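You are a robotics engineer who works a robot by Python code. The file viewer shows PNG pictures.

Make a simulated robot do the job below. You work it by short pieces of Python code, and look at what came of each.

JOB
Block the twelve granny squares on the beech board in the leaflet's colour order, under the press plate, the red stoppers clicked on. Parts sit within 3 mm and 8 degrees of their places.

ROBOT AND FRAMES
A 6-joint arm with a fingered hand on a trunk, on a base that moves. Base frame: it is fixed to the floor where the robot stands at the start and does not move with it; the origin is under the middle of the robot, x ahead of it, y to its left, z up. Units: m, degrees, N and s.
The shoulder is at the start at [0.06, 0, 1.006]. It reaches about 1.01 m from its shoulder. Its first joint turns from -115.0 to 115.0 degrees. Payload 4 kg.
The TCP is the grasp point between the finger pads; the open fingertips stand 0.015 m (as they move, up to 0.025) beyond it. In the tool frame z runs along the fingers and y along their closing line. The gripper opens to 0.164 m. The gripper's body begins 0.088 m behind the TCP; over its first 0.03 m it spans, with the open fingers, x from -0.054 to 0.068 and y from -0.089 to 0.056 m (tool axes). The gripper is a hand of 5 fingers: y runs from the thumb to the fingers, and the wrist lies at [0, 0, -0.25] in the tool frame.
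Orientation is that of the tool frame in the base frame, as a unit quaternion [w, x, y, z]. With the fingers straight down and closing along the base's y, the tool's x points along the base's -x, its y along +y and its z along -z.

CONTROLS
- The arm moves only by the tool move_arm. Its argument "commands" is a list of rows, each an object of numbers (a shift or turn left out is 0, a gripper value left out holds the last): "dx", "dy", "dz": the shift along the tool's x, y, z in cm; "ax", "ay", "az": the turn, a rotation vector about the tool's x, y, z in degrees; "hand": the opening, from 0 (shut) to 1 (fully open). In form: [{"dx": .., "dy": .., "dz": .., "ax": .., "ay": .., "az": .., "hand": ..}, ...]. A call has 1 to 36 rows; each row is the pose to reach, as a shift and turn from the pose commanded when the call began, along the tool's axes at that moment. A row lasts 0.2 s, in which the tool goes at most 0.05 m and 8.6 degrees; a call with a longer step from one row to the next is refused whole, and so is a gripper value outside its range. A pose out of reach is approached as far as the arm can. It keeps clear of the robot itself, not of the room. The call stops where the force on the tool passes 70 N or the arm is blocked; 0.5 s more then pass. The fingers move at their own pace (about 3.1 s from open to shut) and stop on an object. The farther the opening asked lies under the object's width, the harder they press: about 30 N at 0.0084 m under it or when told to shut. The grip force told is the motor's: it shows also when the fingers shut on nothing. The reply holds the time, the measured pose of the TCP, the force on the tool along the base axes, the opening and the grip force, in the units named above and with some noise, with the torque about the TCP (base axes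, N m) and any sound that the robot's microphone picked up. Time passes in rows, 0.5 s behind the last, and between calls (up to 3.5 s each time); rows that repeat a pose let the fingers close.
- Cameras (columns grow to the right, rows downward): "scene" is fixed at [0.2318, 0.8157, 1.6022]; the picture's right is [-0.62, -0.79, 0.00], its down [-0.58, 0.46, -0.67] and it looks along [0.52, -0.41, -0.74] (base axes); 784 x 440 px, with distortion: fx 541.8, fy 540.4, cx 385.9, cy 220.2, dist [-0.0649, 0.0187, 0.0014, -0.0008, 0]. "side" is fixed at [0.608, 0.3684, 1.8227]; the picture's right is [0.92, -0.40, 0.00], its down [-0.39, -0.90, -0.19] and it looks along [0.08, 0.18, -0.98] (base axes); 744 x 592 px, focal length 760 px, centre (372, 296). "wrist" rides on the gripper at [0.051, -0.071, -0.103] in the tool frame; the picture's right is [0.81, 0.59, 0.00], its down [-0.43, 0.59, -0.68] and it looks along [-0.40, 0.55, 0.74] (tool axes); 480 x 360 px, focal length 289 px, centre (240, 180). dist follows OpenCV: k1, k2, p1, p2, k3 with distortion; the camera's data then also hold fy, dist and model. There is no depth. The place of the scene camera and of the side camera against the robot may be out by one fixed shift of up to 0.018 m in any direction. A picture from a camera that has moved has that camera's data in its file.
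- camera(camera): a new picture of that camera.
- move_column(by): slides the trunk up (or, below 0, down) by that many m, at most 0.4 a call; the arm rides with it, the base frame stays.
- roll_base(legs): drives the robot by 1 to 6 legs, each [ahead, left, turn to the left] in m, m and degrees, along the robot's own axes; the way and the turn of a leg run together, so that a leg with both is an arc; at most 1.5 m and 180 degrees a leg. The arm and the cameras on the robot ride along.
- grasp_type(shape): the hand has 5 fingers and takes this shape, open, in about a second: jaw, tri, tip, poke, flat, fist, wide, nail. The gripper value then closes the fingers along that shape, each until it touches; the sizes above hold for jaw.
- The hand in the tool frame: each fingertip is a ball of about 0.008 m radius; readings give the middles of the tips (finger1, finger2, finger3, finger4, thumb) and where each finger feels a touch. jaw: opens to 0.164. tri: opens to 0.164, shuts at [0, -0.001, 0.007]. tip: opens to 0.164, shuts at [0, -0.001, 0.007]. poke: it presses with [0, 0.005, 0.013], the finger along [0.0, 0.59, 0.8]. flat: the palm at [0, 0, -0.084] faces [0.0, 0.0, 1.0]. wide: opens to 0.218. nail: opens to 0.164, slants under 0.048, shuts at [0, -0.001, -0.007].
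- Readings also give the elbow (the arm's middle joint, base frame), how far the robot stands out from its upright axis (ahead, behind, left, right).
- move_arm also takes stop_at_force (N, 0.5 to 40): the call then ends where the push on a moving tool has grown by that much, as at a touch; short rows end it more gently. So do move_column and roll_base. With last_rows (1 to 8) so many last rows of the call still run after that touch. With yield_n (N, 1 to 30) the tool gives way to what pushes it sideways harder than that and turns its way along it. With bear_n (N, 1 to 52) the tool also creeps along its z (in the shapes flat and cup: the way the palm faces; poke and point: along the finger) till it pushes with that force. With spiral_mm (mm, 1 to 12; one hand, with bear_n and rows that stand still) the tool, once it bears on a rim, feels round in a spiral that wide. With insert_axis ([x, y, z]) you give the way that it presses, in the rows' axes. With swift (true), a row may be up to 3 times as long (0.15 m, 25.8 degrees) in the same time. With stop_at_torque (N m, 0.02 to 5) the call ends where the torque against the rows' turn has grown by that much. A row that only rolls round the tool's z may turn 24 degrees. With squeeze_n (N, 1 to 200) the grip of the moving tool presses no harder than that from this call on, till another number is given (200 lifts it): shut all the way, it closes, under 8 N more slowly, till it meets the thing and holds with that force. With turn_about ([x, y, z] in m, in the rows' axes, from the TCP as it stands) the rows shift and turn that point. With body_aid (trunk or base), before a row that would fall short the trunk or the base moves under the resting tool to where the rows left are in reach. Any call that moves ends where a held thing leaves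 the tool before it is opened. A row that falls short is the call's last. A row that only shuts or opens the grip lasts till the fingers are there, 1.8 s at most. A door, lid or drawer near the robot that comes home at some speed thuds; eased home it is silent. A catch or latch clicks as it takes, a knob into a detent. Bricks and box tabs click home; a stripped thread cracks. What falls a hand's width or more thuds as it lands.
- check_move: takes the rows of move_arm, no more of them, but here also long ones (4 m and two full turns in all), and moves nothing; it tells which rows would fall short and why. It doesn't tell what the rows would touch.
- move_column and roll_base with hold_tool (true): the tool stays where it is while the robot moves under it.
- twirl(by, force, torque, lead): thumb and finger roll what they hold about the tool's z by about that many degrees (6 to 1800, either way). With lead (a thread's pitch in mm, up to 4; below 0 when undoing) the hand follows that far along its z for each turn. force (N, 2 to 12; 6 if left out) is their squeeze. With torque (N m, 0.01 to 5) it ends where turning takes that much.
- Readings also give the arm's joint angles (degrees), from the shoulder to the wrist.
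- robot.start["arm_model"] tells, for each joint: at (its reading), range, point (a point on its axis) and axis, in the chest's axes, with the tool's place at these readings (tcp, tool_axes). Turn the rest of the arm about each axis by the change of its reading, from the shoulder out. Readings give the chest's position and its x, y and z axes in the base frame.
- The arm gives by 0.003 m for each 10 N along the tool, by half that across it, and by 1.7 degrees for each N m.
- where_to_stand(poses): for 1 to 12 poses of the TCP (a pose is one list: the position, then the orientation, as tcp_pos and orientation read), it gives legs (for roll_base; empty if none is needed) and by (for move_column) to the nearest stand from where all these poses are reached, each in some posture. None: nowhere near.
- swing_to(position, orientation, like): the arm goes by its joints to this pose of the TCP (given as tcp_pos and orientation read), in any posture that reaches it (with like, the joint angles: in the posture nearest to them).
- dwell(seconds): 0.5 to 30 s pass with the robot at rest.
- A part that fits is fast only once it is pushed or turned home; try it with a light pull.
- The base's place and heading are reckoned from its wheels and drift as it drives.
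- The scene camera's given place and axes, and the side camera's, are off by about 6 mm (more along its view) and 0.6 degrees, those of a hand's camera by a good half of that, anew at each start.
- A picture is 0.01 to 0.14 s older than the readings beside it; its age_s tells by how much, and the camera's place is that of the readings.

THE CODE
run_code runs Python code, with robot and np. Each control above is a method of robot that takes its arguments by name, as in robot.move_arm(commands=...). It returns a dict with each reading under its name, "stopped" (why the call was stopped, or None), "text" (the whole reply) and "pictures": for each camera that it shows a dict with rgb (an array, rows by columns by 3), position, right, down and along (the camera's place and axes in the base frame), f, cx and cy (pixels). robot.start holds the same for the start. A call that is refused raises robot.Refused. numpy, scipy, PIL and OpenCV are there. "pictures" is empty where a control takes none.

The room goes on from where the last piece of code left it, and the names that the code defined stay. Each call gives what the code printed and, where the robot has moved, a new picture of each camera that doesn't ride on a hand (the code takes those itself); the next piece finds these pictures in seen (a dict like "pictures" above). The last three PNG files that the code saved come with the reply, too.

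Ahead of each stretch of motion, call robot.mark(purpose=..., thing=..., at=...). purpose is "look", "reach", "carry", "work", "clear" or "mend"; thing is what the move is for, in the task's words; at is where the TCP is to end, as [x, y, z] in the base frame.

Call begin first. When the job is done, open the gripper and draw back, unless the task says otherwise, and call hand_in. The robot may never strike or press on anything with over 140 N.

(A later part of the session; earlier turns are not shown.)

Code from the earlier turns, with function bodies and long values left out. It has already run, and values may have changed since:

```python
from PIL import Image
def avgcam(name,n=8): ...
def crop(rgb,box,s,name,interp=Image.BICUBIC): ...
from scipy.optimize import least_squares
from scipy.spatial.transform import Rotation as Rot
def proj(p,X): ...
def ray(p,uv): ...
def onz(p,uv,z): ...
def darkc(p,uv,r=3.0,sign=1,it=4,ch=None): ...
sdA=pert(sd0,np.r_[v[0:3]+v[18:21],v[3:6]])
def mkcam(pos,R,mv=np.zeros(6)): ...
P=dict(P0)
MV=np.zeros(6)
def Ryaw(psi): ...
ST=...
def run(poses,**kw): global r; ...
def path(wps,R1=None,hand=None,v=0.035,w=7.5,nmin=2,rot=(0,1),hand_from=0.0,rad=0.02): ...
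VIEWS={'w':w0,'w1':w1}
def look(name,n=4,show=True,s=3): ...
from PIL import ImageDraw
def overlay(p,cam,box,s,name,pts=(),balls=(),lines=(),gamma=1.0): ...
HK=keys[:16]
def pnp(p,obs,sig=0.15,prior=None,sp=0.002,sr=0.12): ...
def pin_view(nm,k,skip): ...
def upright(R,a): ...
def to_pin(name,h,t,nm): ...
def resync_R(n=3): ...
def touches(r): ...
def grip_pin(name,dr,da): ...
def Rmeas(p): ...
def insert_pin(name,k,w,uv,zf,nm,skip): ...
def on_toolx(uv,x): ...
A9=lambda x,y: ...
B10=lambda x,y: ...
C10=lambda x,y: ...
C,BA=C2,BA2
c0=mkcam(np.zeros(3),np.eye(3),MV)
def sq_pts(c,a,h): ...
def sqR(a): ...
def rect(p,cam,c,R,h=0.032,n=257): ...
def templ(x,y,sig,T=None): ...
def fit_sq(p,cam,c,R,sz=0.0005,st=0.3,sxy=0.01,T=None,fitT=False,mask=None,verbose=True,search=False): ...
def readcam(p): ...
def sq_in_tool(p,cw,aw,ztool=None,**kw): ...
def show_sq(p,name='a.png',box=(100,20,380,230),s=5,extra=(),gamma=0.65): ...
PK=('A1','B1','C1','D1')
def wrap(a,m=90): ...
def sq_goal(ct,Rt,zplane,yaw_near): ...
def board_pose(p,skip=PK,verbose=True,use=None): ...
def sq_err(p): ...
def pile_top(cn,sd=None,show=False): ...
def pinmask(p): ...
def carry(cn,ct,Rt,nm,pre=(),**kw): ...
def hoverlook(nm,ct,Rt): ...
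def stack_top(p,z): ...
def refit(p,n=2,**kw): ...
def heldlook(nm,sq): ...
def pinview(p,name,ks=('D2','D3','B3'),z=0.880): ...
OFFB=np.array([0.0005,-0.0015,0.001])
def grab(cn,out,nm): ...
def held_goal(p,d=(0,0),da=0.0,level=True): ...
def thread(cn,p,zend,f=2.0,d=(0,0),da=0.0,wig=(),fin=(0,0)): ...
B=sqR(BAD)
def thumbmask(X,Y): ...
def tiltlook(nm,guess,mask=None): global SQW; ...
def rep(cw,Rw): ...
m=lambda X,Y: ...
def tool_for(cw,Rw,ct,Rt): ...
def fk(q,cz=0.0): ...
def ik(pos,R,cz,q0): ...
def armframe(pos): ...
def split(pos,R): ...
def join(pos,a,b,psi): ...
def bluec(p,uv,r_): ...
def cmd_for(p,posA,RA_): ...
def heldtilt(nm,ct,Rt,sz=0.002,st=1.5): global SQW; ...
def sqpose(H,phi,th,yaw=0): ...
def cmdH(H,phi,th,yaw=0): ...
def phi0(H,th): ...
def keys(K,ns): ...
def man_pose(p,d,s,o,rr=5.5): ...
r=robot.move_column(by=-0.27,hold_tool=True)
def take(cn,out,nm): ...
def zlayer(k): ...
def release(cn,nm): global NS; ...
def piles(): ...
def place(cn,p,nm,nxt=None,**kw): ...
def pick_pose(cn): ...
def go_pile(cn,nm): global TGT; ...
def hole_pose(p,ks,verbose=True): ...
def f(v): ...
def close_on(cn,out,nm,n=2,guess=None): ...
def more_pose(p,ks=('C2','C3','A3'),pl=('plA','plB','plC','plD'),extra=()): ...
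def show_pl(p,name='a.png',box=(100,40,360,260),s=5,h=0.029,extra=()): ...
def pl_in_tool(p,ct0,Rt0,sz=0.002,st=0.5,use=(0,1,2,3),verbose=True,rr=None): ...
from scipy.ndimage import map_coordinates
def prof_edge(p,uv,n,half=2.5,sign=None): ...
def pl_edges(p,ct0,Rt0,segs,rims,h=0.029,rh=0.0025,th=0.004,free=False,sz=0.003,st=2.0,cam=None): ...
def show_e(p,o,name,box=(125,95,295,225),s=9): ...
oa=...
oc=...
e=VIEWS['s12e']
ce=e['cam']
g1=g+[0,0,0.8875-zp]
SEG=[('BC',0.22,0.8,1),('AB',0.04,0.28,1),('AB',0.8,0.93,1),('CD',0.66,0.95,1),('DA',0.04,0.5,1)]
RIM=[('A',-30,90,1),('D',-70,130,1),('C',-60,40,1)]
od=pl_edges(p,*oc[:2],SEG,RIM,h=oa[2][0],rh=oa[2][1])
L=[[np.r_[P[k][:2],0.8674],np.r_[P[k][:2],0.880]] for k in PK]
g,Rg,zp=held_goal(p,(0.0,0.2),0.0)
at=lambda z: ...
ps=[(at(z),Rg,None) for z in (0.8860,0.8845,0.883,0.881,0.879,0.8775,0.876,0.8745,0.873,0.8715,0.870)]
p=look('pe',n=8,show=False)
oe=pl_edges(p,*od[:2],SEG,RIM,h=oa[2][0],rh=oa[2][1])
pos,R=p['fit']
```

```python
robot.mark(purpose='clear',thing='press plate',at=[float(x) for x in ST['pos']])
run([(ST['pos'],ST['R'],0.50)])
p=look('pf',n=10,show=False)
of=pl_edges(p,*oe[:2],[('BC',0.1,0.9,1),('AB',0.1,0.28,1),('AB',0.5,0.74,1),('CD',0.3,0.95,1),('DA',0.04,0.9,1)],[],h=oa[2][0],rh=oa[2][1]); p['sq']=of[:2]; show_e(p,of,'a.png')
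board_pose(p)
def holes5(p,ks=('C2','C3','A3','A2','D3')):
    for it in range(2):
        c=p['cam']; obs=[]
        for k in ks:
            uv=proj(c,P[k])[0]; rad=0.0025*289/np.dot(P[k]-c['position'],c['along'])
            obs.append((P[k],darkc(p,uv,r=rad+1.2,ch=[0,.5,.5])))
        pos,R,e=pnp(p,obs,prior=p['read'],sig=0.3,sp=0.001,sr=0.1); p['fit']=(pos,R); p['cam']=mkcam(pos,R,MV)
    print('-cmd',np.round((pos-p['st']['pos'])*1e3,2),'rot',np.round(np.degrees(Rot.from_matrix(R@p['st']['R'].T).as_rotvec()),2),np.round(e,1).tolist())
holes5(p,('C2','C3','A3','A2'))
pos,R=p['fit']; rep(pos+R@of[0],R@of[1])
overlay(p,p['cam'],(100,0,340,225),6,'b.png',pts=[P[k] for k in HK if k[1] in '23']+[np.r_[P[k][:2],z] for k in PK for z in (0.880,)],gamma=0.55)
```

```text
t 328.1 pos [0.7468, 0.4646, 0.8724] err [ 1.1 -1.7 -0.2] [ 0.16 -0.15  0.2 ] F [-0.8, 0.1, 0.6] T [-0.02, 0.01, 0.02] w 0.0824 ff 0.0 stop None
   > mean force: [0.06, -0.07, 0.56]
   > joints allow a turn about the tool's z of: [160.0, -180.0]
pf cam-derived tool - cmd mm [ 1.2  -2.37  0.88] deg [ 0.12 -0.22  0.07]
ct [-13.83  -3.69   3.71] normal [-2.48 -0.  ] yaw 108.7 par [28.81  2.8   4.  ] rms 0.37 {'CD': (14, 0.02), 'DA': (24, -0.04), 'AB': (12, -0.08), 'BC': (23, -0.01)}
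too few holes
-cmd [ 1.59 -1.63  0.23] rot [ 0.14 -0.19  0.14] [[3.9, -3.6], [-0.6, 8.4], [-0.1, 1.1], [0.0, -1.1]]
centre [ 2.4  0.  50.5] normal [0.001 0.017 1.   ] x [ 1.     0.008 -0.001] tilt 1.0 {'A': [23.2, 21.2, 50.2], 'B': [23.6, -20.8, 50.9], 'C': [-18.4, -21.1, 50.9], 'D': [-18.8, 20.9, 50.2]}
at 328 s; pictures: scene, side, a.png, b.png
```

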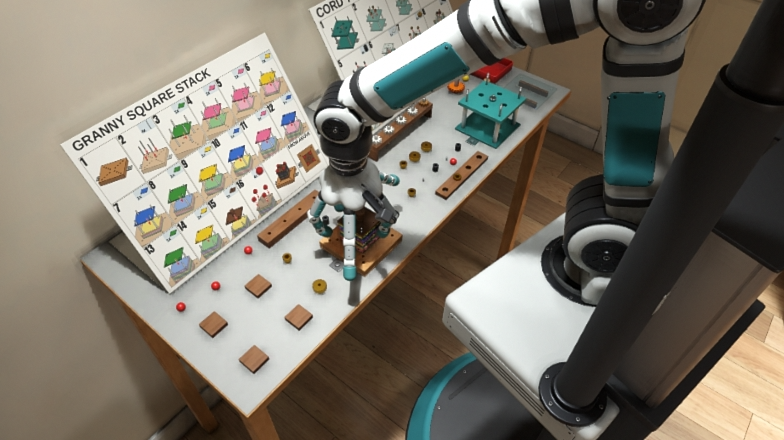

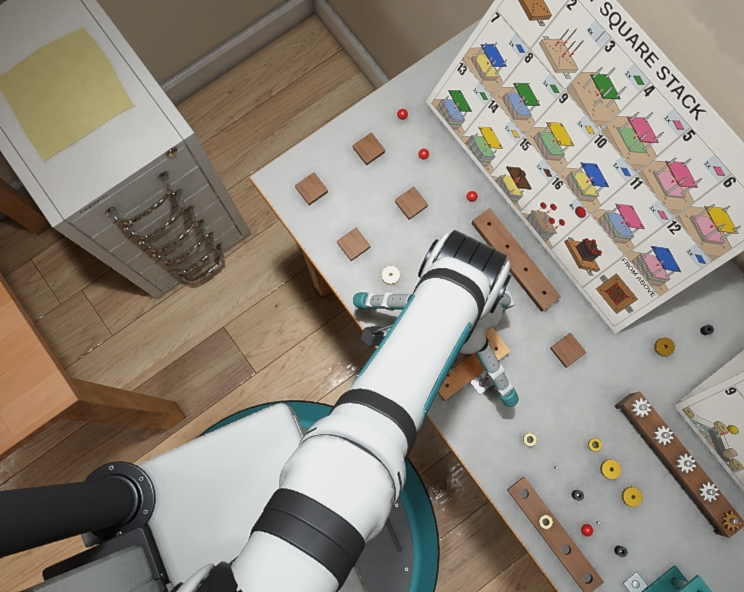

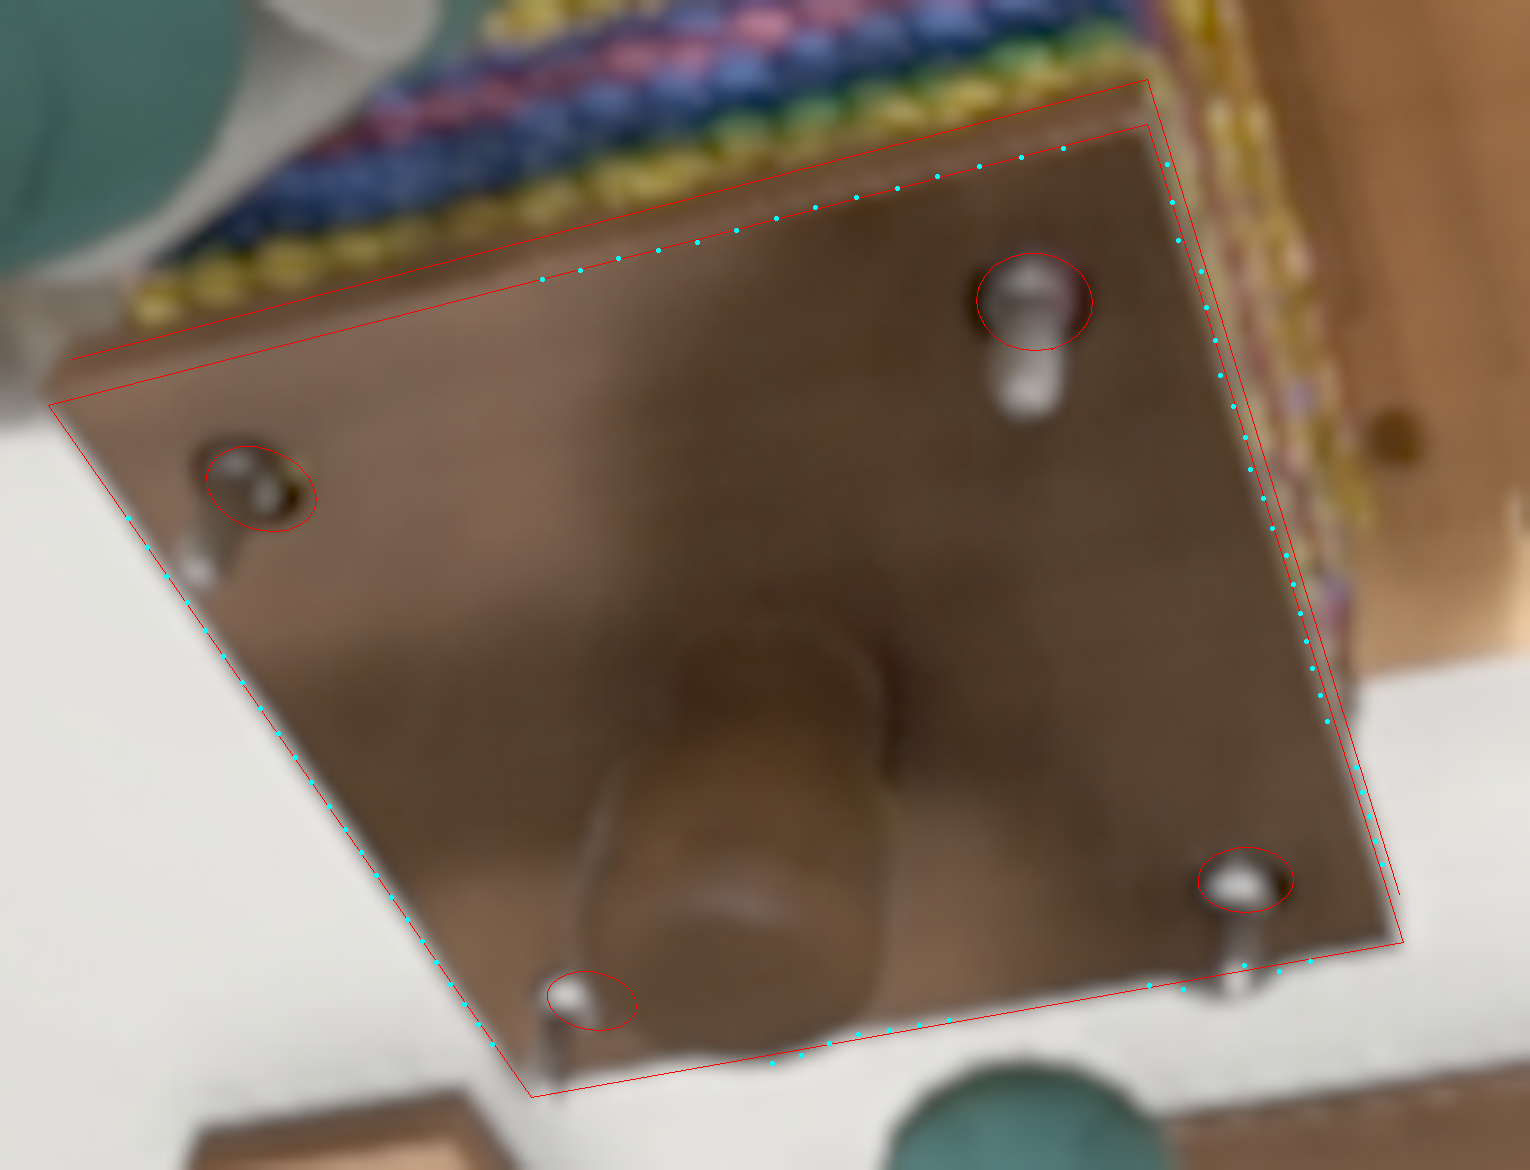

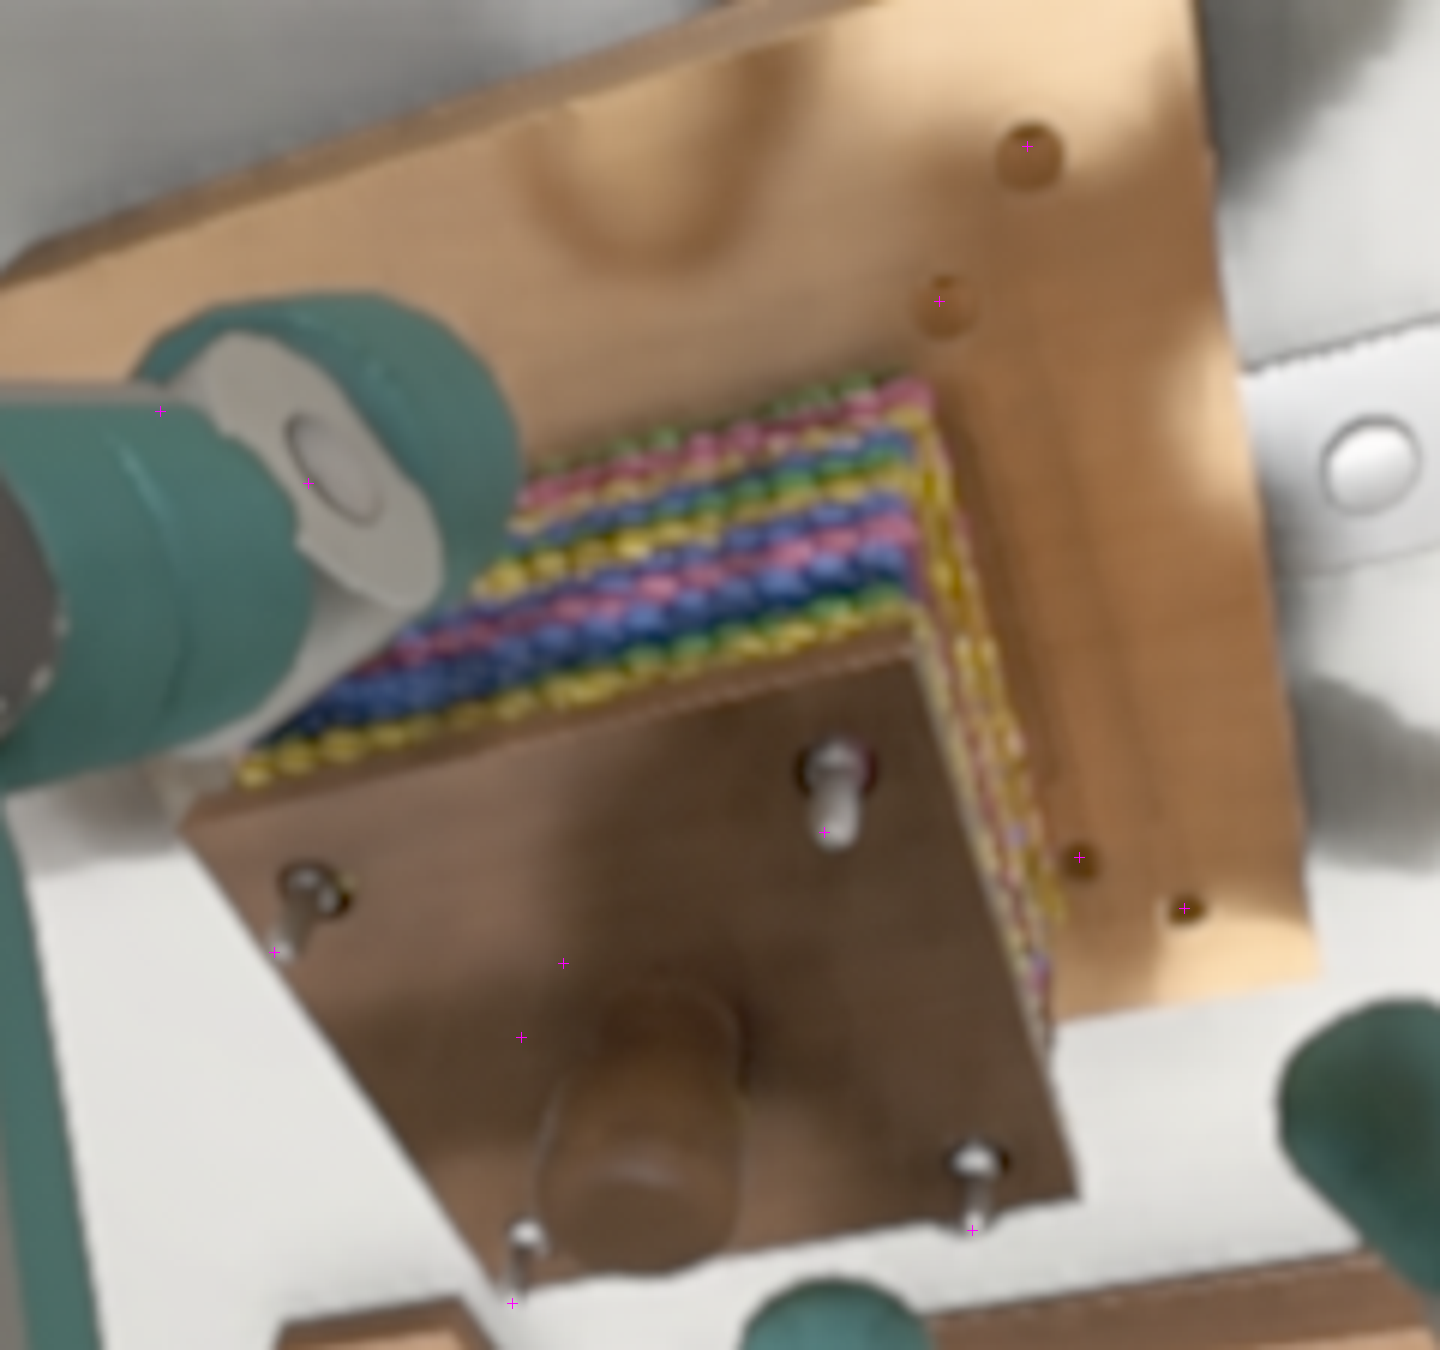

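```python
BALL={1:np.array([0.8225,0.7787,0.8085]),2:np.array([0.8257,0.7115,0.8085]),3:np.array([0.8615,0.6271,0.8085]),4:np.array([0.8068,0.1617,0.8085])}
def redness(rgb): rgb=rgb.astype(float); return (rgb[...,0]-1.0*np.maximum(rgb[...,1],rgb[...,2]))/(rgb[...,0]+20)
cand={k:[] for k in BALL}
for nm,v in VIEWS.items():
    try:
        cam=v.get('cam') or mkcam(*(v['read'] if 'read' in v else (v['tool'][0],v['st']['R'])),MV)
    except Exception as ex: continue
    for k,X in BALL.items():
        d=np.dot(X-cam['position'],cam['along'])
        if d<0.03: continue
        u,w=proj(cam,X)[0]
        if 20<u<460 and 20<w<340:
            m=redness(v['rgb'][int(w)-14:int(w)+14,int(u)-14:int(u)+14])>0.5; rad=0.007*289/d
            if m.sum()>0.6*np.pi*rad**2: cand[k].append((d,nm,u,w,np.degrees(np.arcsin((cam['position']-X)[2]/np.linalg.norm(cam['position']-X))),cam))
tiles=[]
for k in BALL:
    cand[k].sort(key=lambda t:t[0]); print(k,[(round(t[0],3),t[1],int(t[4])) for t in cand[k][:12]])
    row=[]
    for t in cand[k][:6]:
        d,nm,u,w,el,cam=t; overlay(VIEWS[nm],cam,(int(u)-20,int(w)-20,int(u)+20,int(w)+20),7,'t.png',pts=[BALL[k],np.r_[BALL[k][:2],0.799]],gamma=0.8); row.append(np.array(Image.open('t.png')))
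    while len(row)<6: row.append(np.zeros((280,280,3),np.uint8))
    tiles.append(np.hstack(row))
Image.fromarray(np.vstack(tiles)).save('a.png')
s=avgcam('side',8); crop(s['rgb'],(490,150,660,335),7,'b.png')
```

```text
1 [(np.float64(0.161), 's12a', 39), (np.float64(0.162), 's12b', 40), (np.float64(0.198), 's7b', 36), (np.float64(0.198), 's7a', 35), (np.float64(0.203), 's4a', 36), (np.float64(0.25), 's3a', 25), (np.float64(0.26), 's2b', 26), (np.float64(0.263), 's2a', 26)]
2 [(np.float64(0.184), 's8a', 39), (np.float64(0.189), 's5a', 39), (np.float64(0.193), 's12a', 35), (np.float64(0.194), 's12b', 35), (np.float64(0.196), 's4a', 37), (np.float64(0.197), 's7b', 35), (np.float64(0.198), 's7a', 35), (np.float64(0.243), 's6a', 25), (np.float64(0.256), 'w42', 26), (np.float64(0.256), 'w43', 26), (np.float64(0.261), 's2b', 26), (np.float64(0.264), 's2a', 26)]
3 [(np.float64(0.154), 'w29', 61), (np.float64(0.156), 'w30', 61), (np.float64(0.173), 'w34', 63), (np.float64(0.173), 'w33', 63), (np.float64(0.215), 's5a', 34), (np.float64(0.215), 's5b', 34), (np.float64(0.215), 's8b', 32), (np.float64(0.215), 's10a', 30), (np.float64(0.216), 's10b', 31), (np.float64(0.216), 's8a', 32), (np.float64(0.27), 's11a', 22), (np.float64(0.27), 's11b', 22)]
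4 [(np.float64(0.294), 'w11', 25), (np.float64(0.295), 'w9', 25), (np.float64(0.296), 'w12', 25), (np.float64(0.297), 'w13', 26), (np.float64(0.297), 'w8', 25), (np.float64(0.297), 'w10', 25), (np.float64(0.304), 'w7', 27), (np.float64(0.308), 'w6', 28), (np.float64(0.332), 'w22', 26)]
at 328 s; pictures: t.png, a.png, b.png
```

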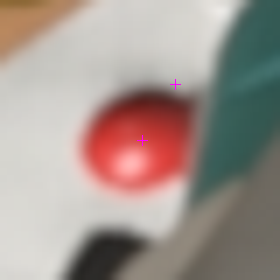

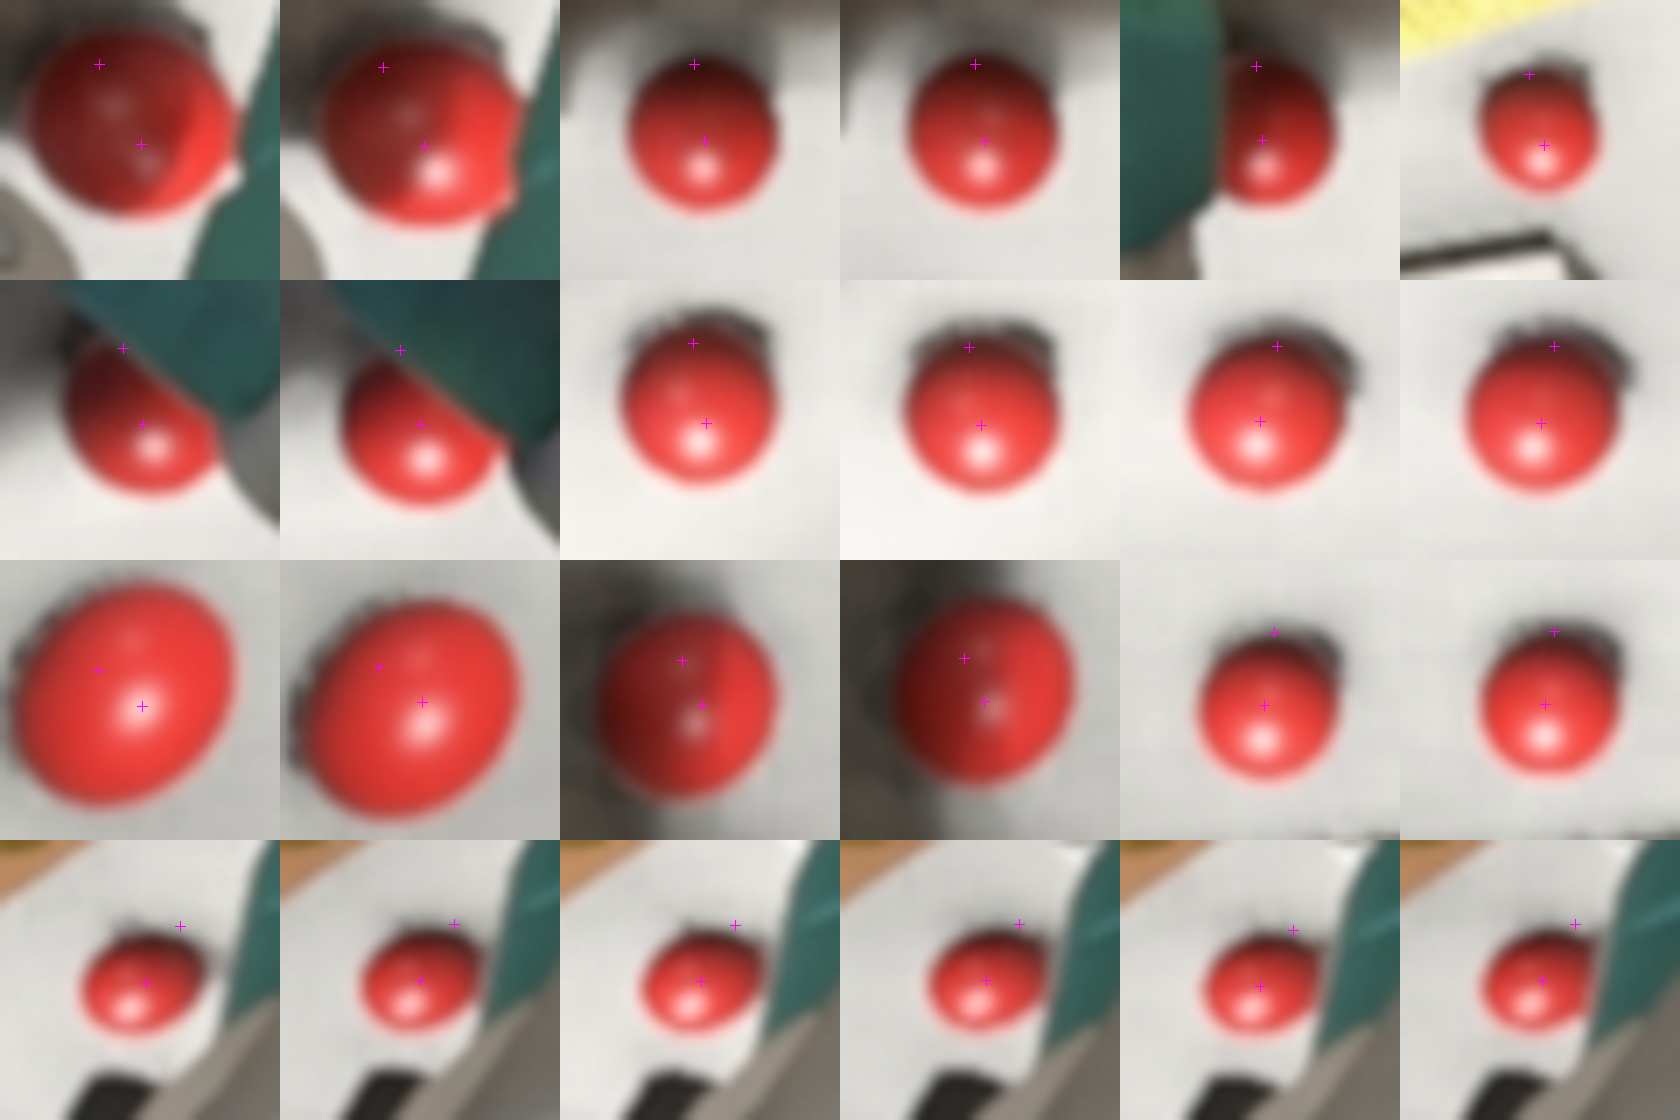

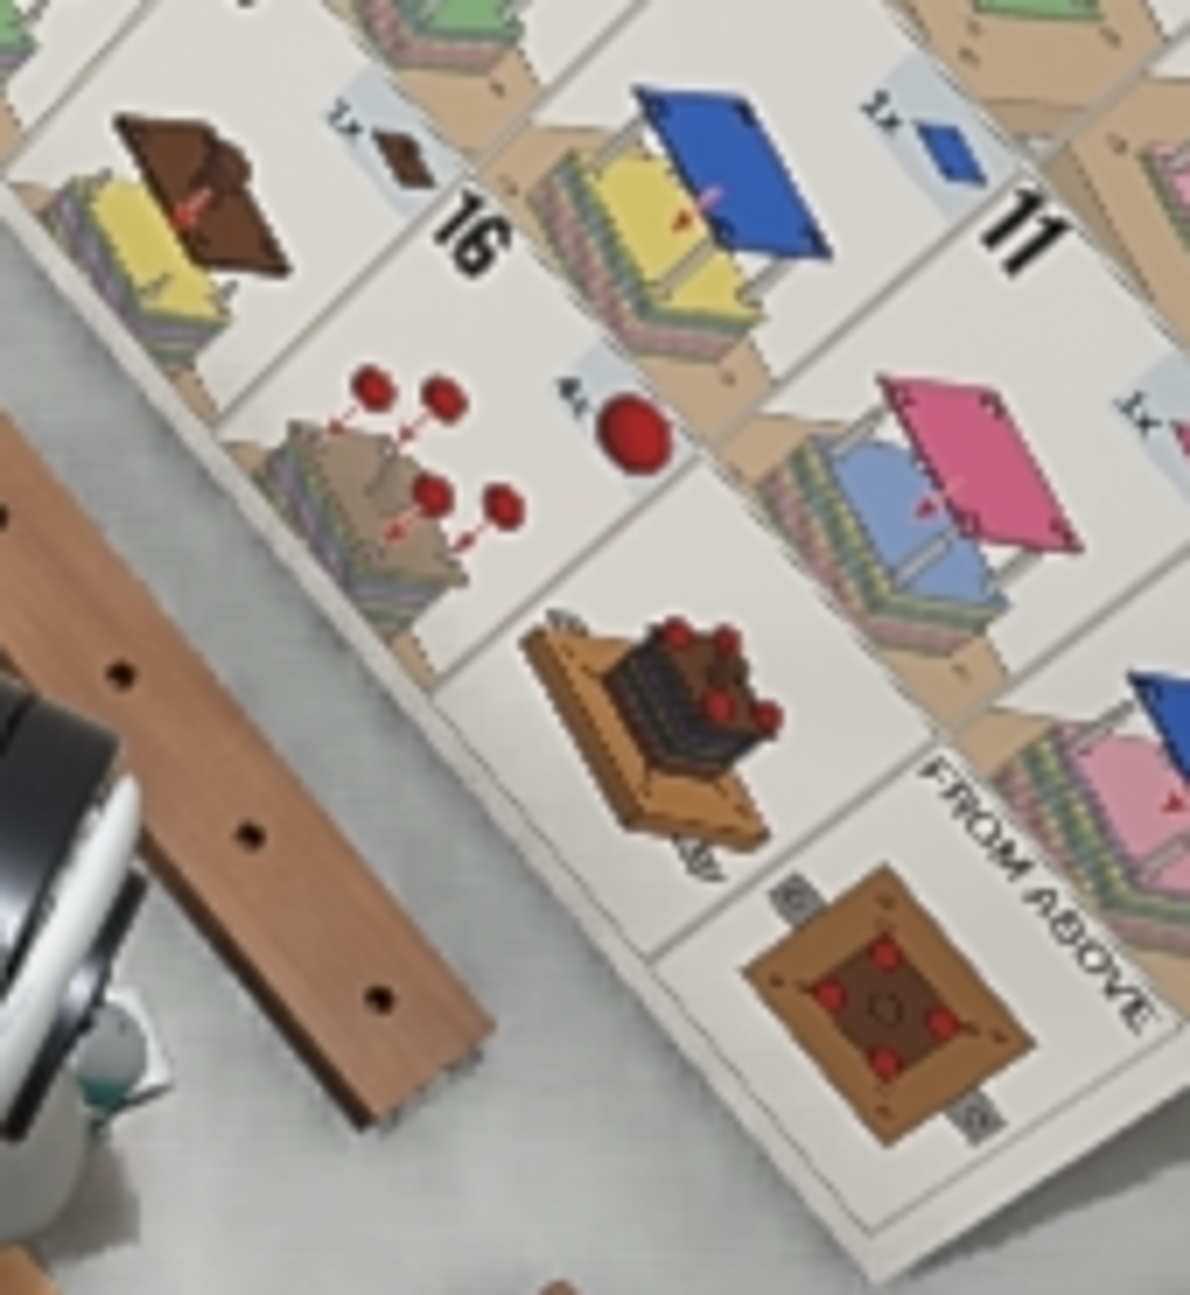

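```python
def ball_pts(p,cam,X,rad,half=3.0,excl=True):
    D=p['rgb'][...,0].astype(float)-p['rgb'][...,1]
    n=X-cam['position']; dist=np.linalg.norm(n); n=n/dist; a=np.cross(n,cam['down']); a/=np.linalg.norm(a); b=np.cross(n,a)
    rr=rad/np.sqrt(1-(rad/dist)**2); c=proj(cam,X)[0]; out=[]
    for th in np.radians(np.arange(0,360,7.5)):
        uv=proj(cam,X+rr*(np.cos(th)*a+np.sin(th)*b))[0]; e=(uv-c)/np.linalg.norm(uv-c)
        t=np.arange(-half-2,half+2.01,0.1); q=uv+t[:,None]*e
        if q.min()<1 or q[:,0].max()>479 or q[:,1].max()>359: continue
        s=map_coordinates(D,[q[:,1]-0.5,q[:,0]-0.5],order=1); g=np.convolve(-np.gradient(s),np.ones(9)/9,'same'); g[:20]=0; g[-20:]=0; i=np.argmax(g)
        hi,lo=s[i-20],s[i+20]
        if hi-lo<18: continue
        col=[map_coordinates(p['rgb'][...,ch].astype(float),[[q[i+20,1]-0.5],[q[i+20,0]-0.5]],order=1)[0] for ch in range(3)]
        if excl and (col[1]+col[2])/2-col[0]>0.12*col[1]+2: continue
        seg=s[i-20:i+21]; m=(hi+lo)/2; j=np.where((seg[:-1]>=m)&(seg[1:]<m))[0]
        if not len(j): continue
        j=j[np.argmin(abs(j-20))]; out.append(uv+(t[i-20+j]+0.1*(seg[j]-m)/(seg[j]-seg[j+1]))*e)
    return np.array(out)
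def rays(cam,uv):
    d=np.array([ray(cam,x) if np.ndim(ray(cam,x))==1 else ray(cam,x)[1] for x in uv]); return d/np.linalg.norm(d,axis=1)[:,None]
def ball_multi(views,X0,rad=0.007,free=True,zprior=None,verbose=True):
    X=X0.copy(); rd=rad
    for half in (4,2.5,1.5):
        S=[]
        for p_,cam in views:
            uv=ball_pts(p_,cam,X,rd,half)
            if len(uv)>8: S.append((cam['position'],rays(cam,uv)))
        def f(v):
            o=[(np.linalg.norm(np.cross(d,v[:3]-c),axis=1)-v[3])/np.linalg.norm(v[:3]-c)*289/0.3 for c,d in S]
            return np.r_[np.concatenate(o),(v[3]-rad)/(1e-3 if free else 1e-6),[] if zprior is None else [(v[2]-zprior[0])/zprior[1]]]
        s=least_squares(f,np.r_[X,rd],x_scale=1e-3,loss='soft_l1'); X=s.x[:3]; rd=s.x[3]
    if verbose: print('ball',np.round(X*1e3,2),'rad',round(rd*1e3,2),'n',[len(d) for c,d in S],'rms',round(float(np.sqrt((s.fun**2).mean())*0.3),2))
    return X,rd
for k in BALL:
    o=ball_multi([(VIEWS[t[1]],t[5]) for t in cand[k][:12]],BALL[k]-[0,0,0.002])
    for t in cand[k][:4]: ball_multi([(VIEWS[t[1]],t[5])],o[0],zprior=(0.806,1e-5))
    BALL[k]=o[0]
```

```text
ball [822.22 778.52 807.92] rad 7.08 n [47, 48, 48, 48, 34, 48, 48, 48] rms 0.73
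ball [822.64 778.55 806.  ] rad 7.58 n [47] rms 0.36
ball [824.14 778.6  806.  ] rad 7.53 n [46] rms 0.46
ball [825.45 779.24 806.  ] rad 7.13 n [48] rms 0.4
ball [824.97 779.06 806.  ] rad 7.26 n [48] rms 0.17
ball [825.41 711.42 808.86] rad 6.63 n [36, 35, 48, 48, 48, 48, 48, 48, 48, 48, 42, 38] rms 0.8
ball [827.36 712.42 806.  ] rad 7.29 n [35] rms 0.76
ball [832.   712.74 806.  ] rad 6.04 n [48] rms 0.88
ball [826.85 710.14 806.  ] rad 7.01 n [48] rms 0.75
ball [828.97 709.57 806.  ] rad 6.73 n [48] rms 0.73
ball [861.5  626.94 809.11] rad 6.79 n [48, 48, 48, 48, 48, 48, 48, 48, 45, 48, 48, 48] rms 0.91
ball [861.48 626.72 806.  ] rad 7.46 n [48] rms 0.09
ball [863.09 627.03 806.  ] rad 7.42 n [48] rms 0.13
ball [862.57 625.93 806.  ] rad 7.43 n [48] rms 0.11
ball [862.08 627.41 806.  ] rad 7.45 n [48] rms 0.1
ball [806.32 163.2  810.53] rad 6.4 n [48, 48, 48, 48, 48, 47, 44, 44, 48] rms 0.35
ball [810.58 154.13 806.  ] rad 6.68 n [48] rms 0.28
ball [810.6  155.17 806.  ] rad 6.68 n [48] rms 0.3
ball [810.61 155.09 806.  ] rad 6.76 n [48] rms 0.31
ball [810.67 155.37 806.  ] rad 6.65 n [47] rms 0.35
at 328 s; pictures: none, as the robot has not moved
```

```python
BALL={1:np.array([0.8225,0.7786,0.808]),2:np.array([0.8257,0.7113,0.808]),3:np.array([0.8618,0.6268,0.808]),4:np.array([0.8075,0.1605,0.808])}
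s=avgcam('side',8); SIDE0=s
def ortho(s,x0,x1,y0,y1,z=0.806,sc=3000,cam=None):
    cam=cam or sdA
    xs=x1-(np.arange(int((x1-x0)*sc))+0.5)/sc; ys=y1-(np.arange(int((y1-y0)*sc))+0.5)/sc
    X,Y=np.meshgrid(xs,ys,indexing='ij'); uv=proj(cam,np.c_[X.ravel(),Y.ravel(),np.full(X.size,z)])
    im=np.stack([map_coordinates(s['rgb'][...,c].astype(float),[uv[:,1]-0.5,uv[:,0]-0.5],order=3).reshape(X.shape) for c in range(3)],2)
    return Image.fromarray(np.clip(im,0,255).astype(np.uint8)),(lambda q:((y1-q[1])*sc,(x1-q[0])*sc)),sc
def draw_hand(d,T,sc,X,psi,col):
    for a,rs in ((36,(0.015,0.024)),(-36,(0.015,0.024)),(180,(0.015,0.024)),(108,(0.093,0.106,0.119)),(-108,(0.093,0.106,0.119))):
        for rr in rs:
            u,v=T(X[:2]+rr*np.array([np.cos(np.radians(psi+a)),np.sin(np.radians(psi+a))])); q=0.009*sc; d.ellipse([u-q,v-q,u+q,v+q],outline=col)
im,T,sc=ortho(s,0.62,0.96,0.46,0.92); d=ImageDraw.Draw(im)
for k,psi,col in ((1,10,(255,0,255)),(2,20,(0,120,255)),(3,5,(0,160,0))): draw_hand(d,T,sc,BALL[k],psi,col)
im.save('a.png')
im,T,sc=ortho(s,0.66,0.96,0.0,0.34,sc=4000); d=ImageDraw.Draw(im); draw_hand(d,T,sc,BALL[4],-100,(255,0,255)); im.save('b.png')
for k in BALL: print(k,np.round(B.T@(BALL[k]-C),4), np.round(onz(sdA,darkc(dict(rgb=np.repeat((s['rgb'][...,1]-s['rgb'][...,0]+200)[...,None],3,2)),proj(sdA,BALL[k])[0],r=7),0.808),4))
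```

```text
1 [ 0.1445  0.3038 -0.0114] [0.8227 0.7786 0.808 ]
2 [ 0.1326  0.2375 -0.0114] [0.8257 0.7114 0.808 ]
3 [ 0.149   0.1471 -0.0114] [0.8616 0.6271 0.808 ]
4 [-0.0077 -0.2955 -0.0114] [0.807  0.1614 0.808 ]
at 328 s; pictures: a.png, b.png
```

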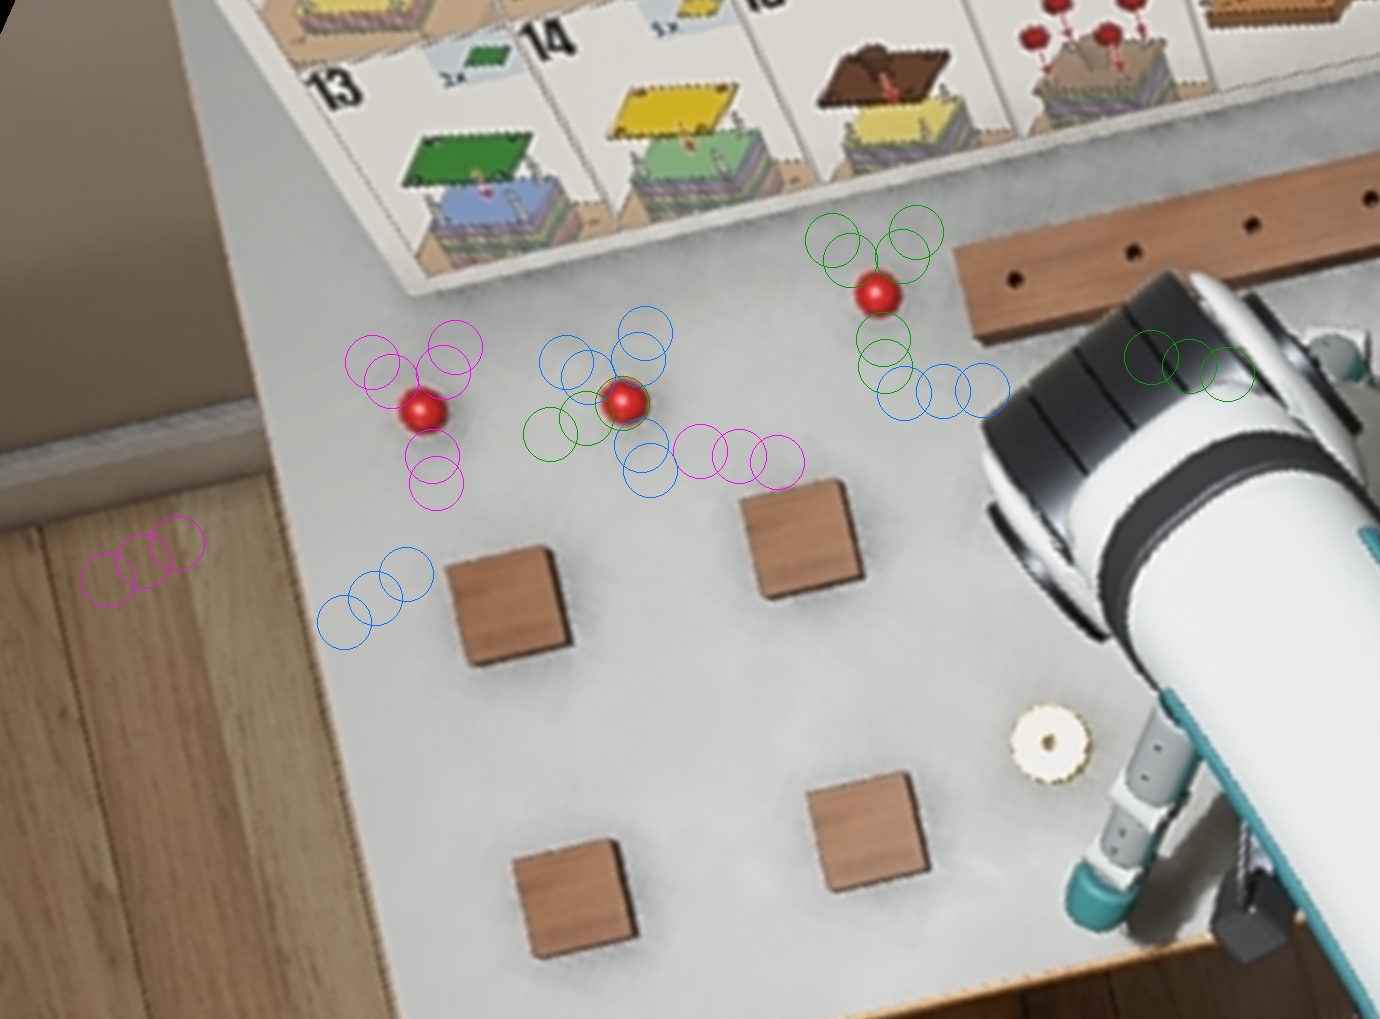

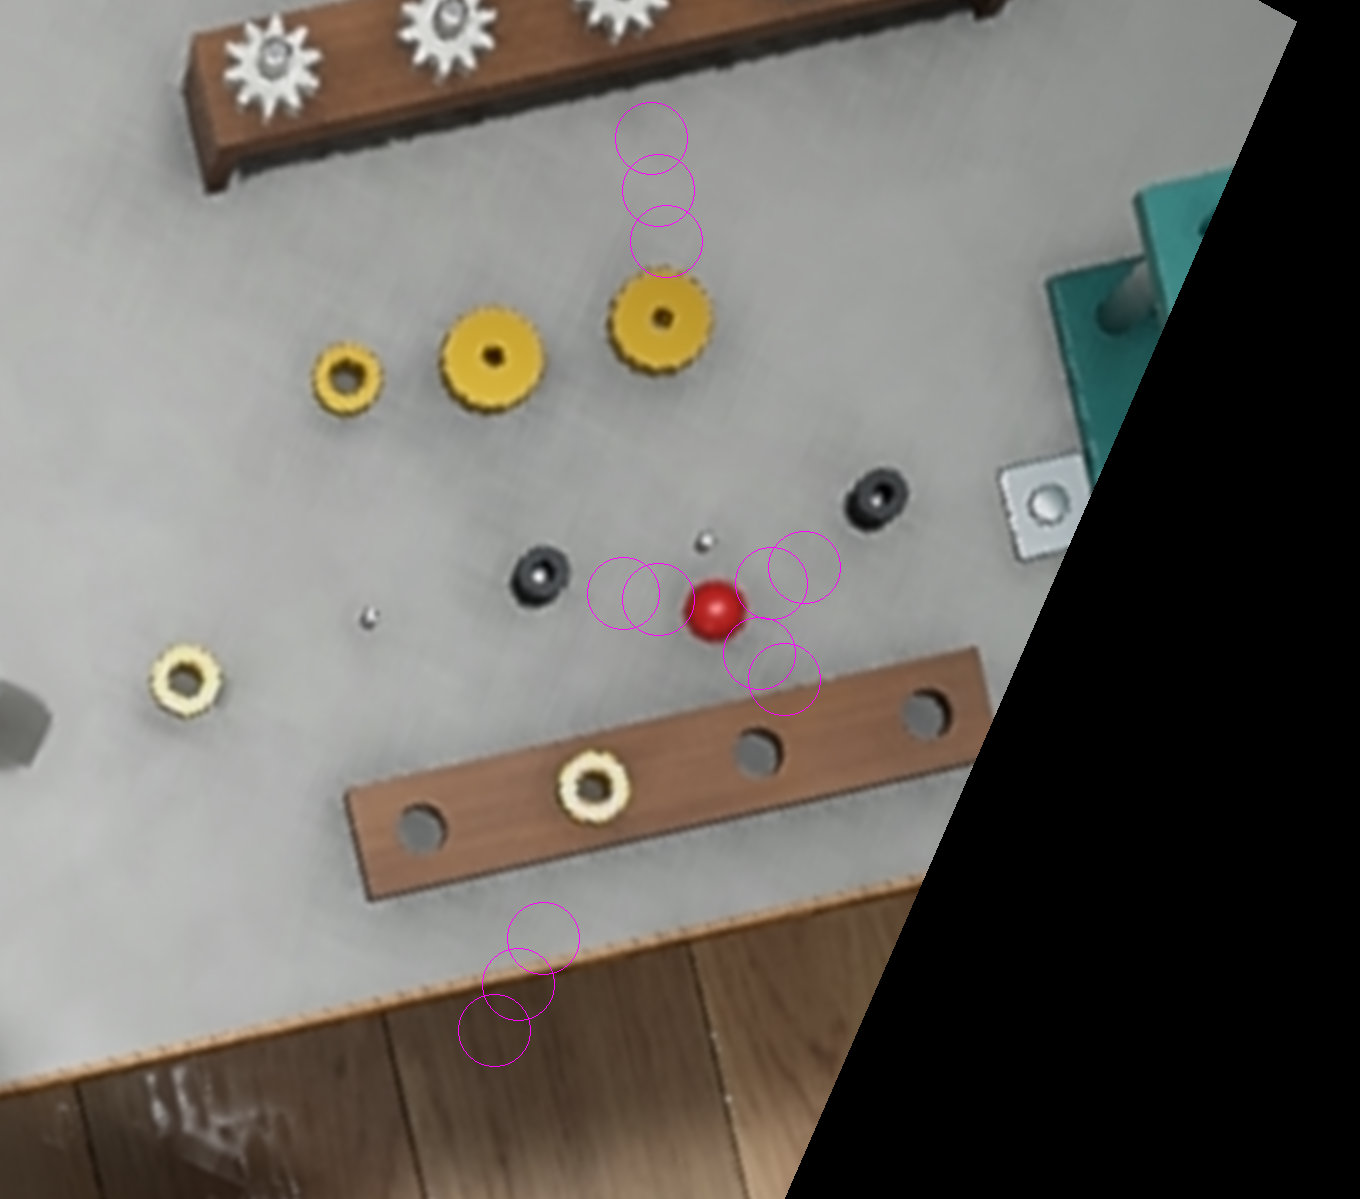

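```python
def bcmd(X,R,zt): 
    """commanded TCP that puts point X at tool (0,0,zt)"""
    return X-R@np.array([-0.0003,-0.0003,zt])-OFFB
R2=Ryaw(20); g=bcmd(BALL[2],R2,0.0145); p0=ST['pos'].copy(); print(g)
robot.mark(purpose='reach',thing='red stopper',at=[float(x) for x in g])
ps=path([np.r_[p0[:2],0.925],np.r_[g[:2]-0.012*B[:2,0],0.905],g+[0,0,0.03],g],R2,0.17,v=0.04,rot=(0.12,0.7),hand_from=0.16,rad=0.02)
for q in ps: print(np.round(q[0],3),q[2])
run(ps)
p=look('b2a',n=6,show=False); cam=readcam(p)
X,rd=ball_multi([(p,cam)],BALL[2],zprior=(0.808,1e-5)); pos,R=p['read']; print('in tool',np.round(R.T@(X-pos)*1e3,2))
overlay(p,cam,(0,0,480,360),2.5,'a.png',balls=[(X,rd)],gamma=0.8)
overlay(p,c0,(170,90,320,230),8,'b.png',balls=[(R.T@(X-pos),rd)]+[(np.array(t),0.008) for t in np.array(p['r']['fingertips'])[[1,2,4]]],gamma=0.8); print(p['r']['fingertips'])
```

```text
[0.8253793  0.71318451 0.8215    ]
[0.746 0.466 0.887] None
[0.746 0.467 0.908] None
[0.751 0.485 0.923] 0.17
[0.76  0.516 0.921] 0.17
[0.769 0.55  0.918] 0.17
[0.779 0.587 0.915] 0.17
[0.789 0.623 0.912] 0.17
[0.8   0.66  0.909] 0.17
[0.809 0.694 0.906] 0.17
[0.818 0.712 0.884] 0.17
[0.824 0.713 0.857] 0.17
[0.825 0.713 0.836] 0.17
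[0.825 0.713 0.822] 0.17
t 331.2 pos [0.8228, 0.7141, 0.8227] err [-2.6  0.9  1.2] [0.23 0.12 0.2 ] F [0.6, 0.4, 0.4] T [-0.03, 0.02, -0.01] w 0.0276 ff 0.0 stop None
   > joints allow a turn about the tool's z of: [140.0, -200.0]
b2a cam-derived tool - cmd mm [-2.07  0.22  1.92] deg [0.01 0.11 0.18]
ball [824.59 711.26 808.  ] rad 7.79 n [45] rms 0.27
in tool [-2.91  0.6  15.05]
[[0.1091, -0.0349, -0.0078], [0.0127, 0.0182, 0.0071], [-0.0133, 0.0189, 0.0069], [-0.1122, -0.036, -0.0099], [0.0001, -0.0228, 0.006]]
at 331 s; pictures: scene, side, a.png, b.png
```

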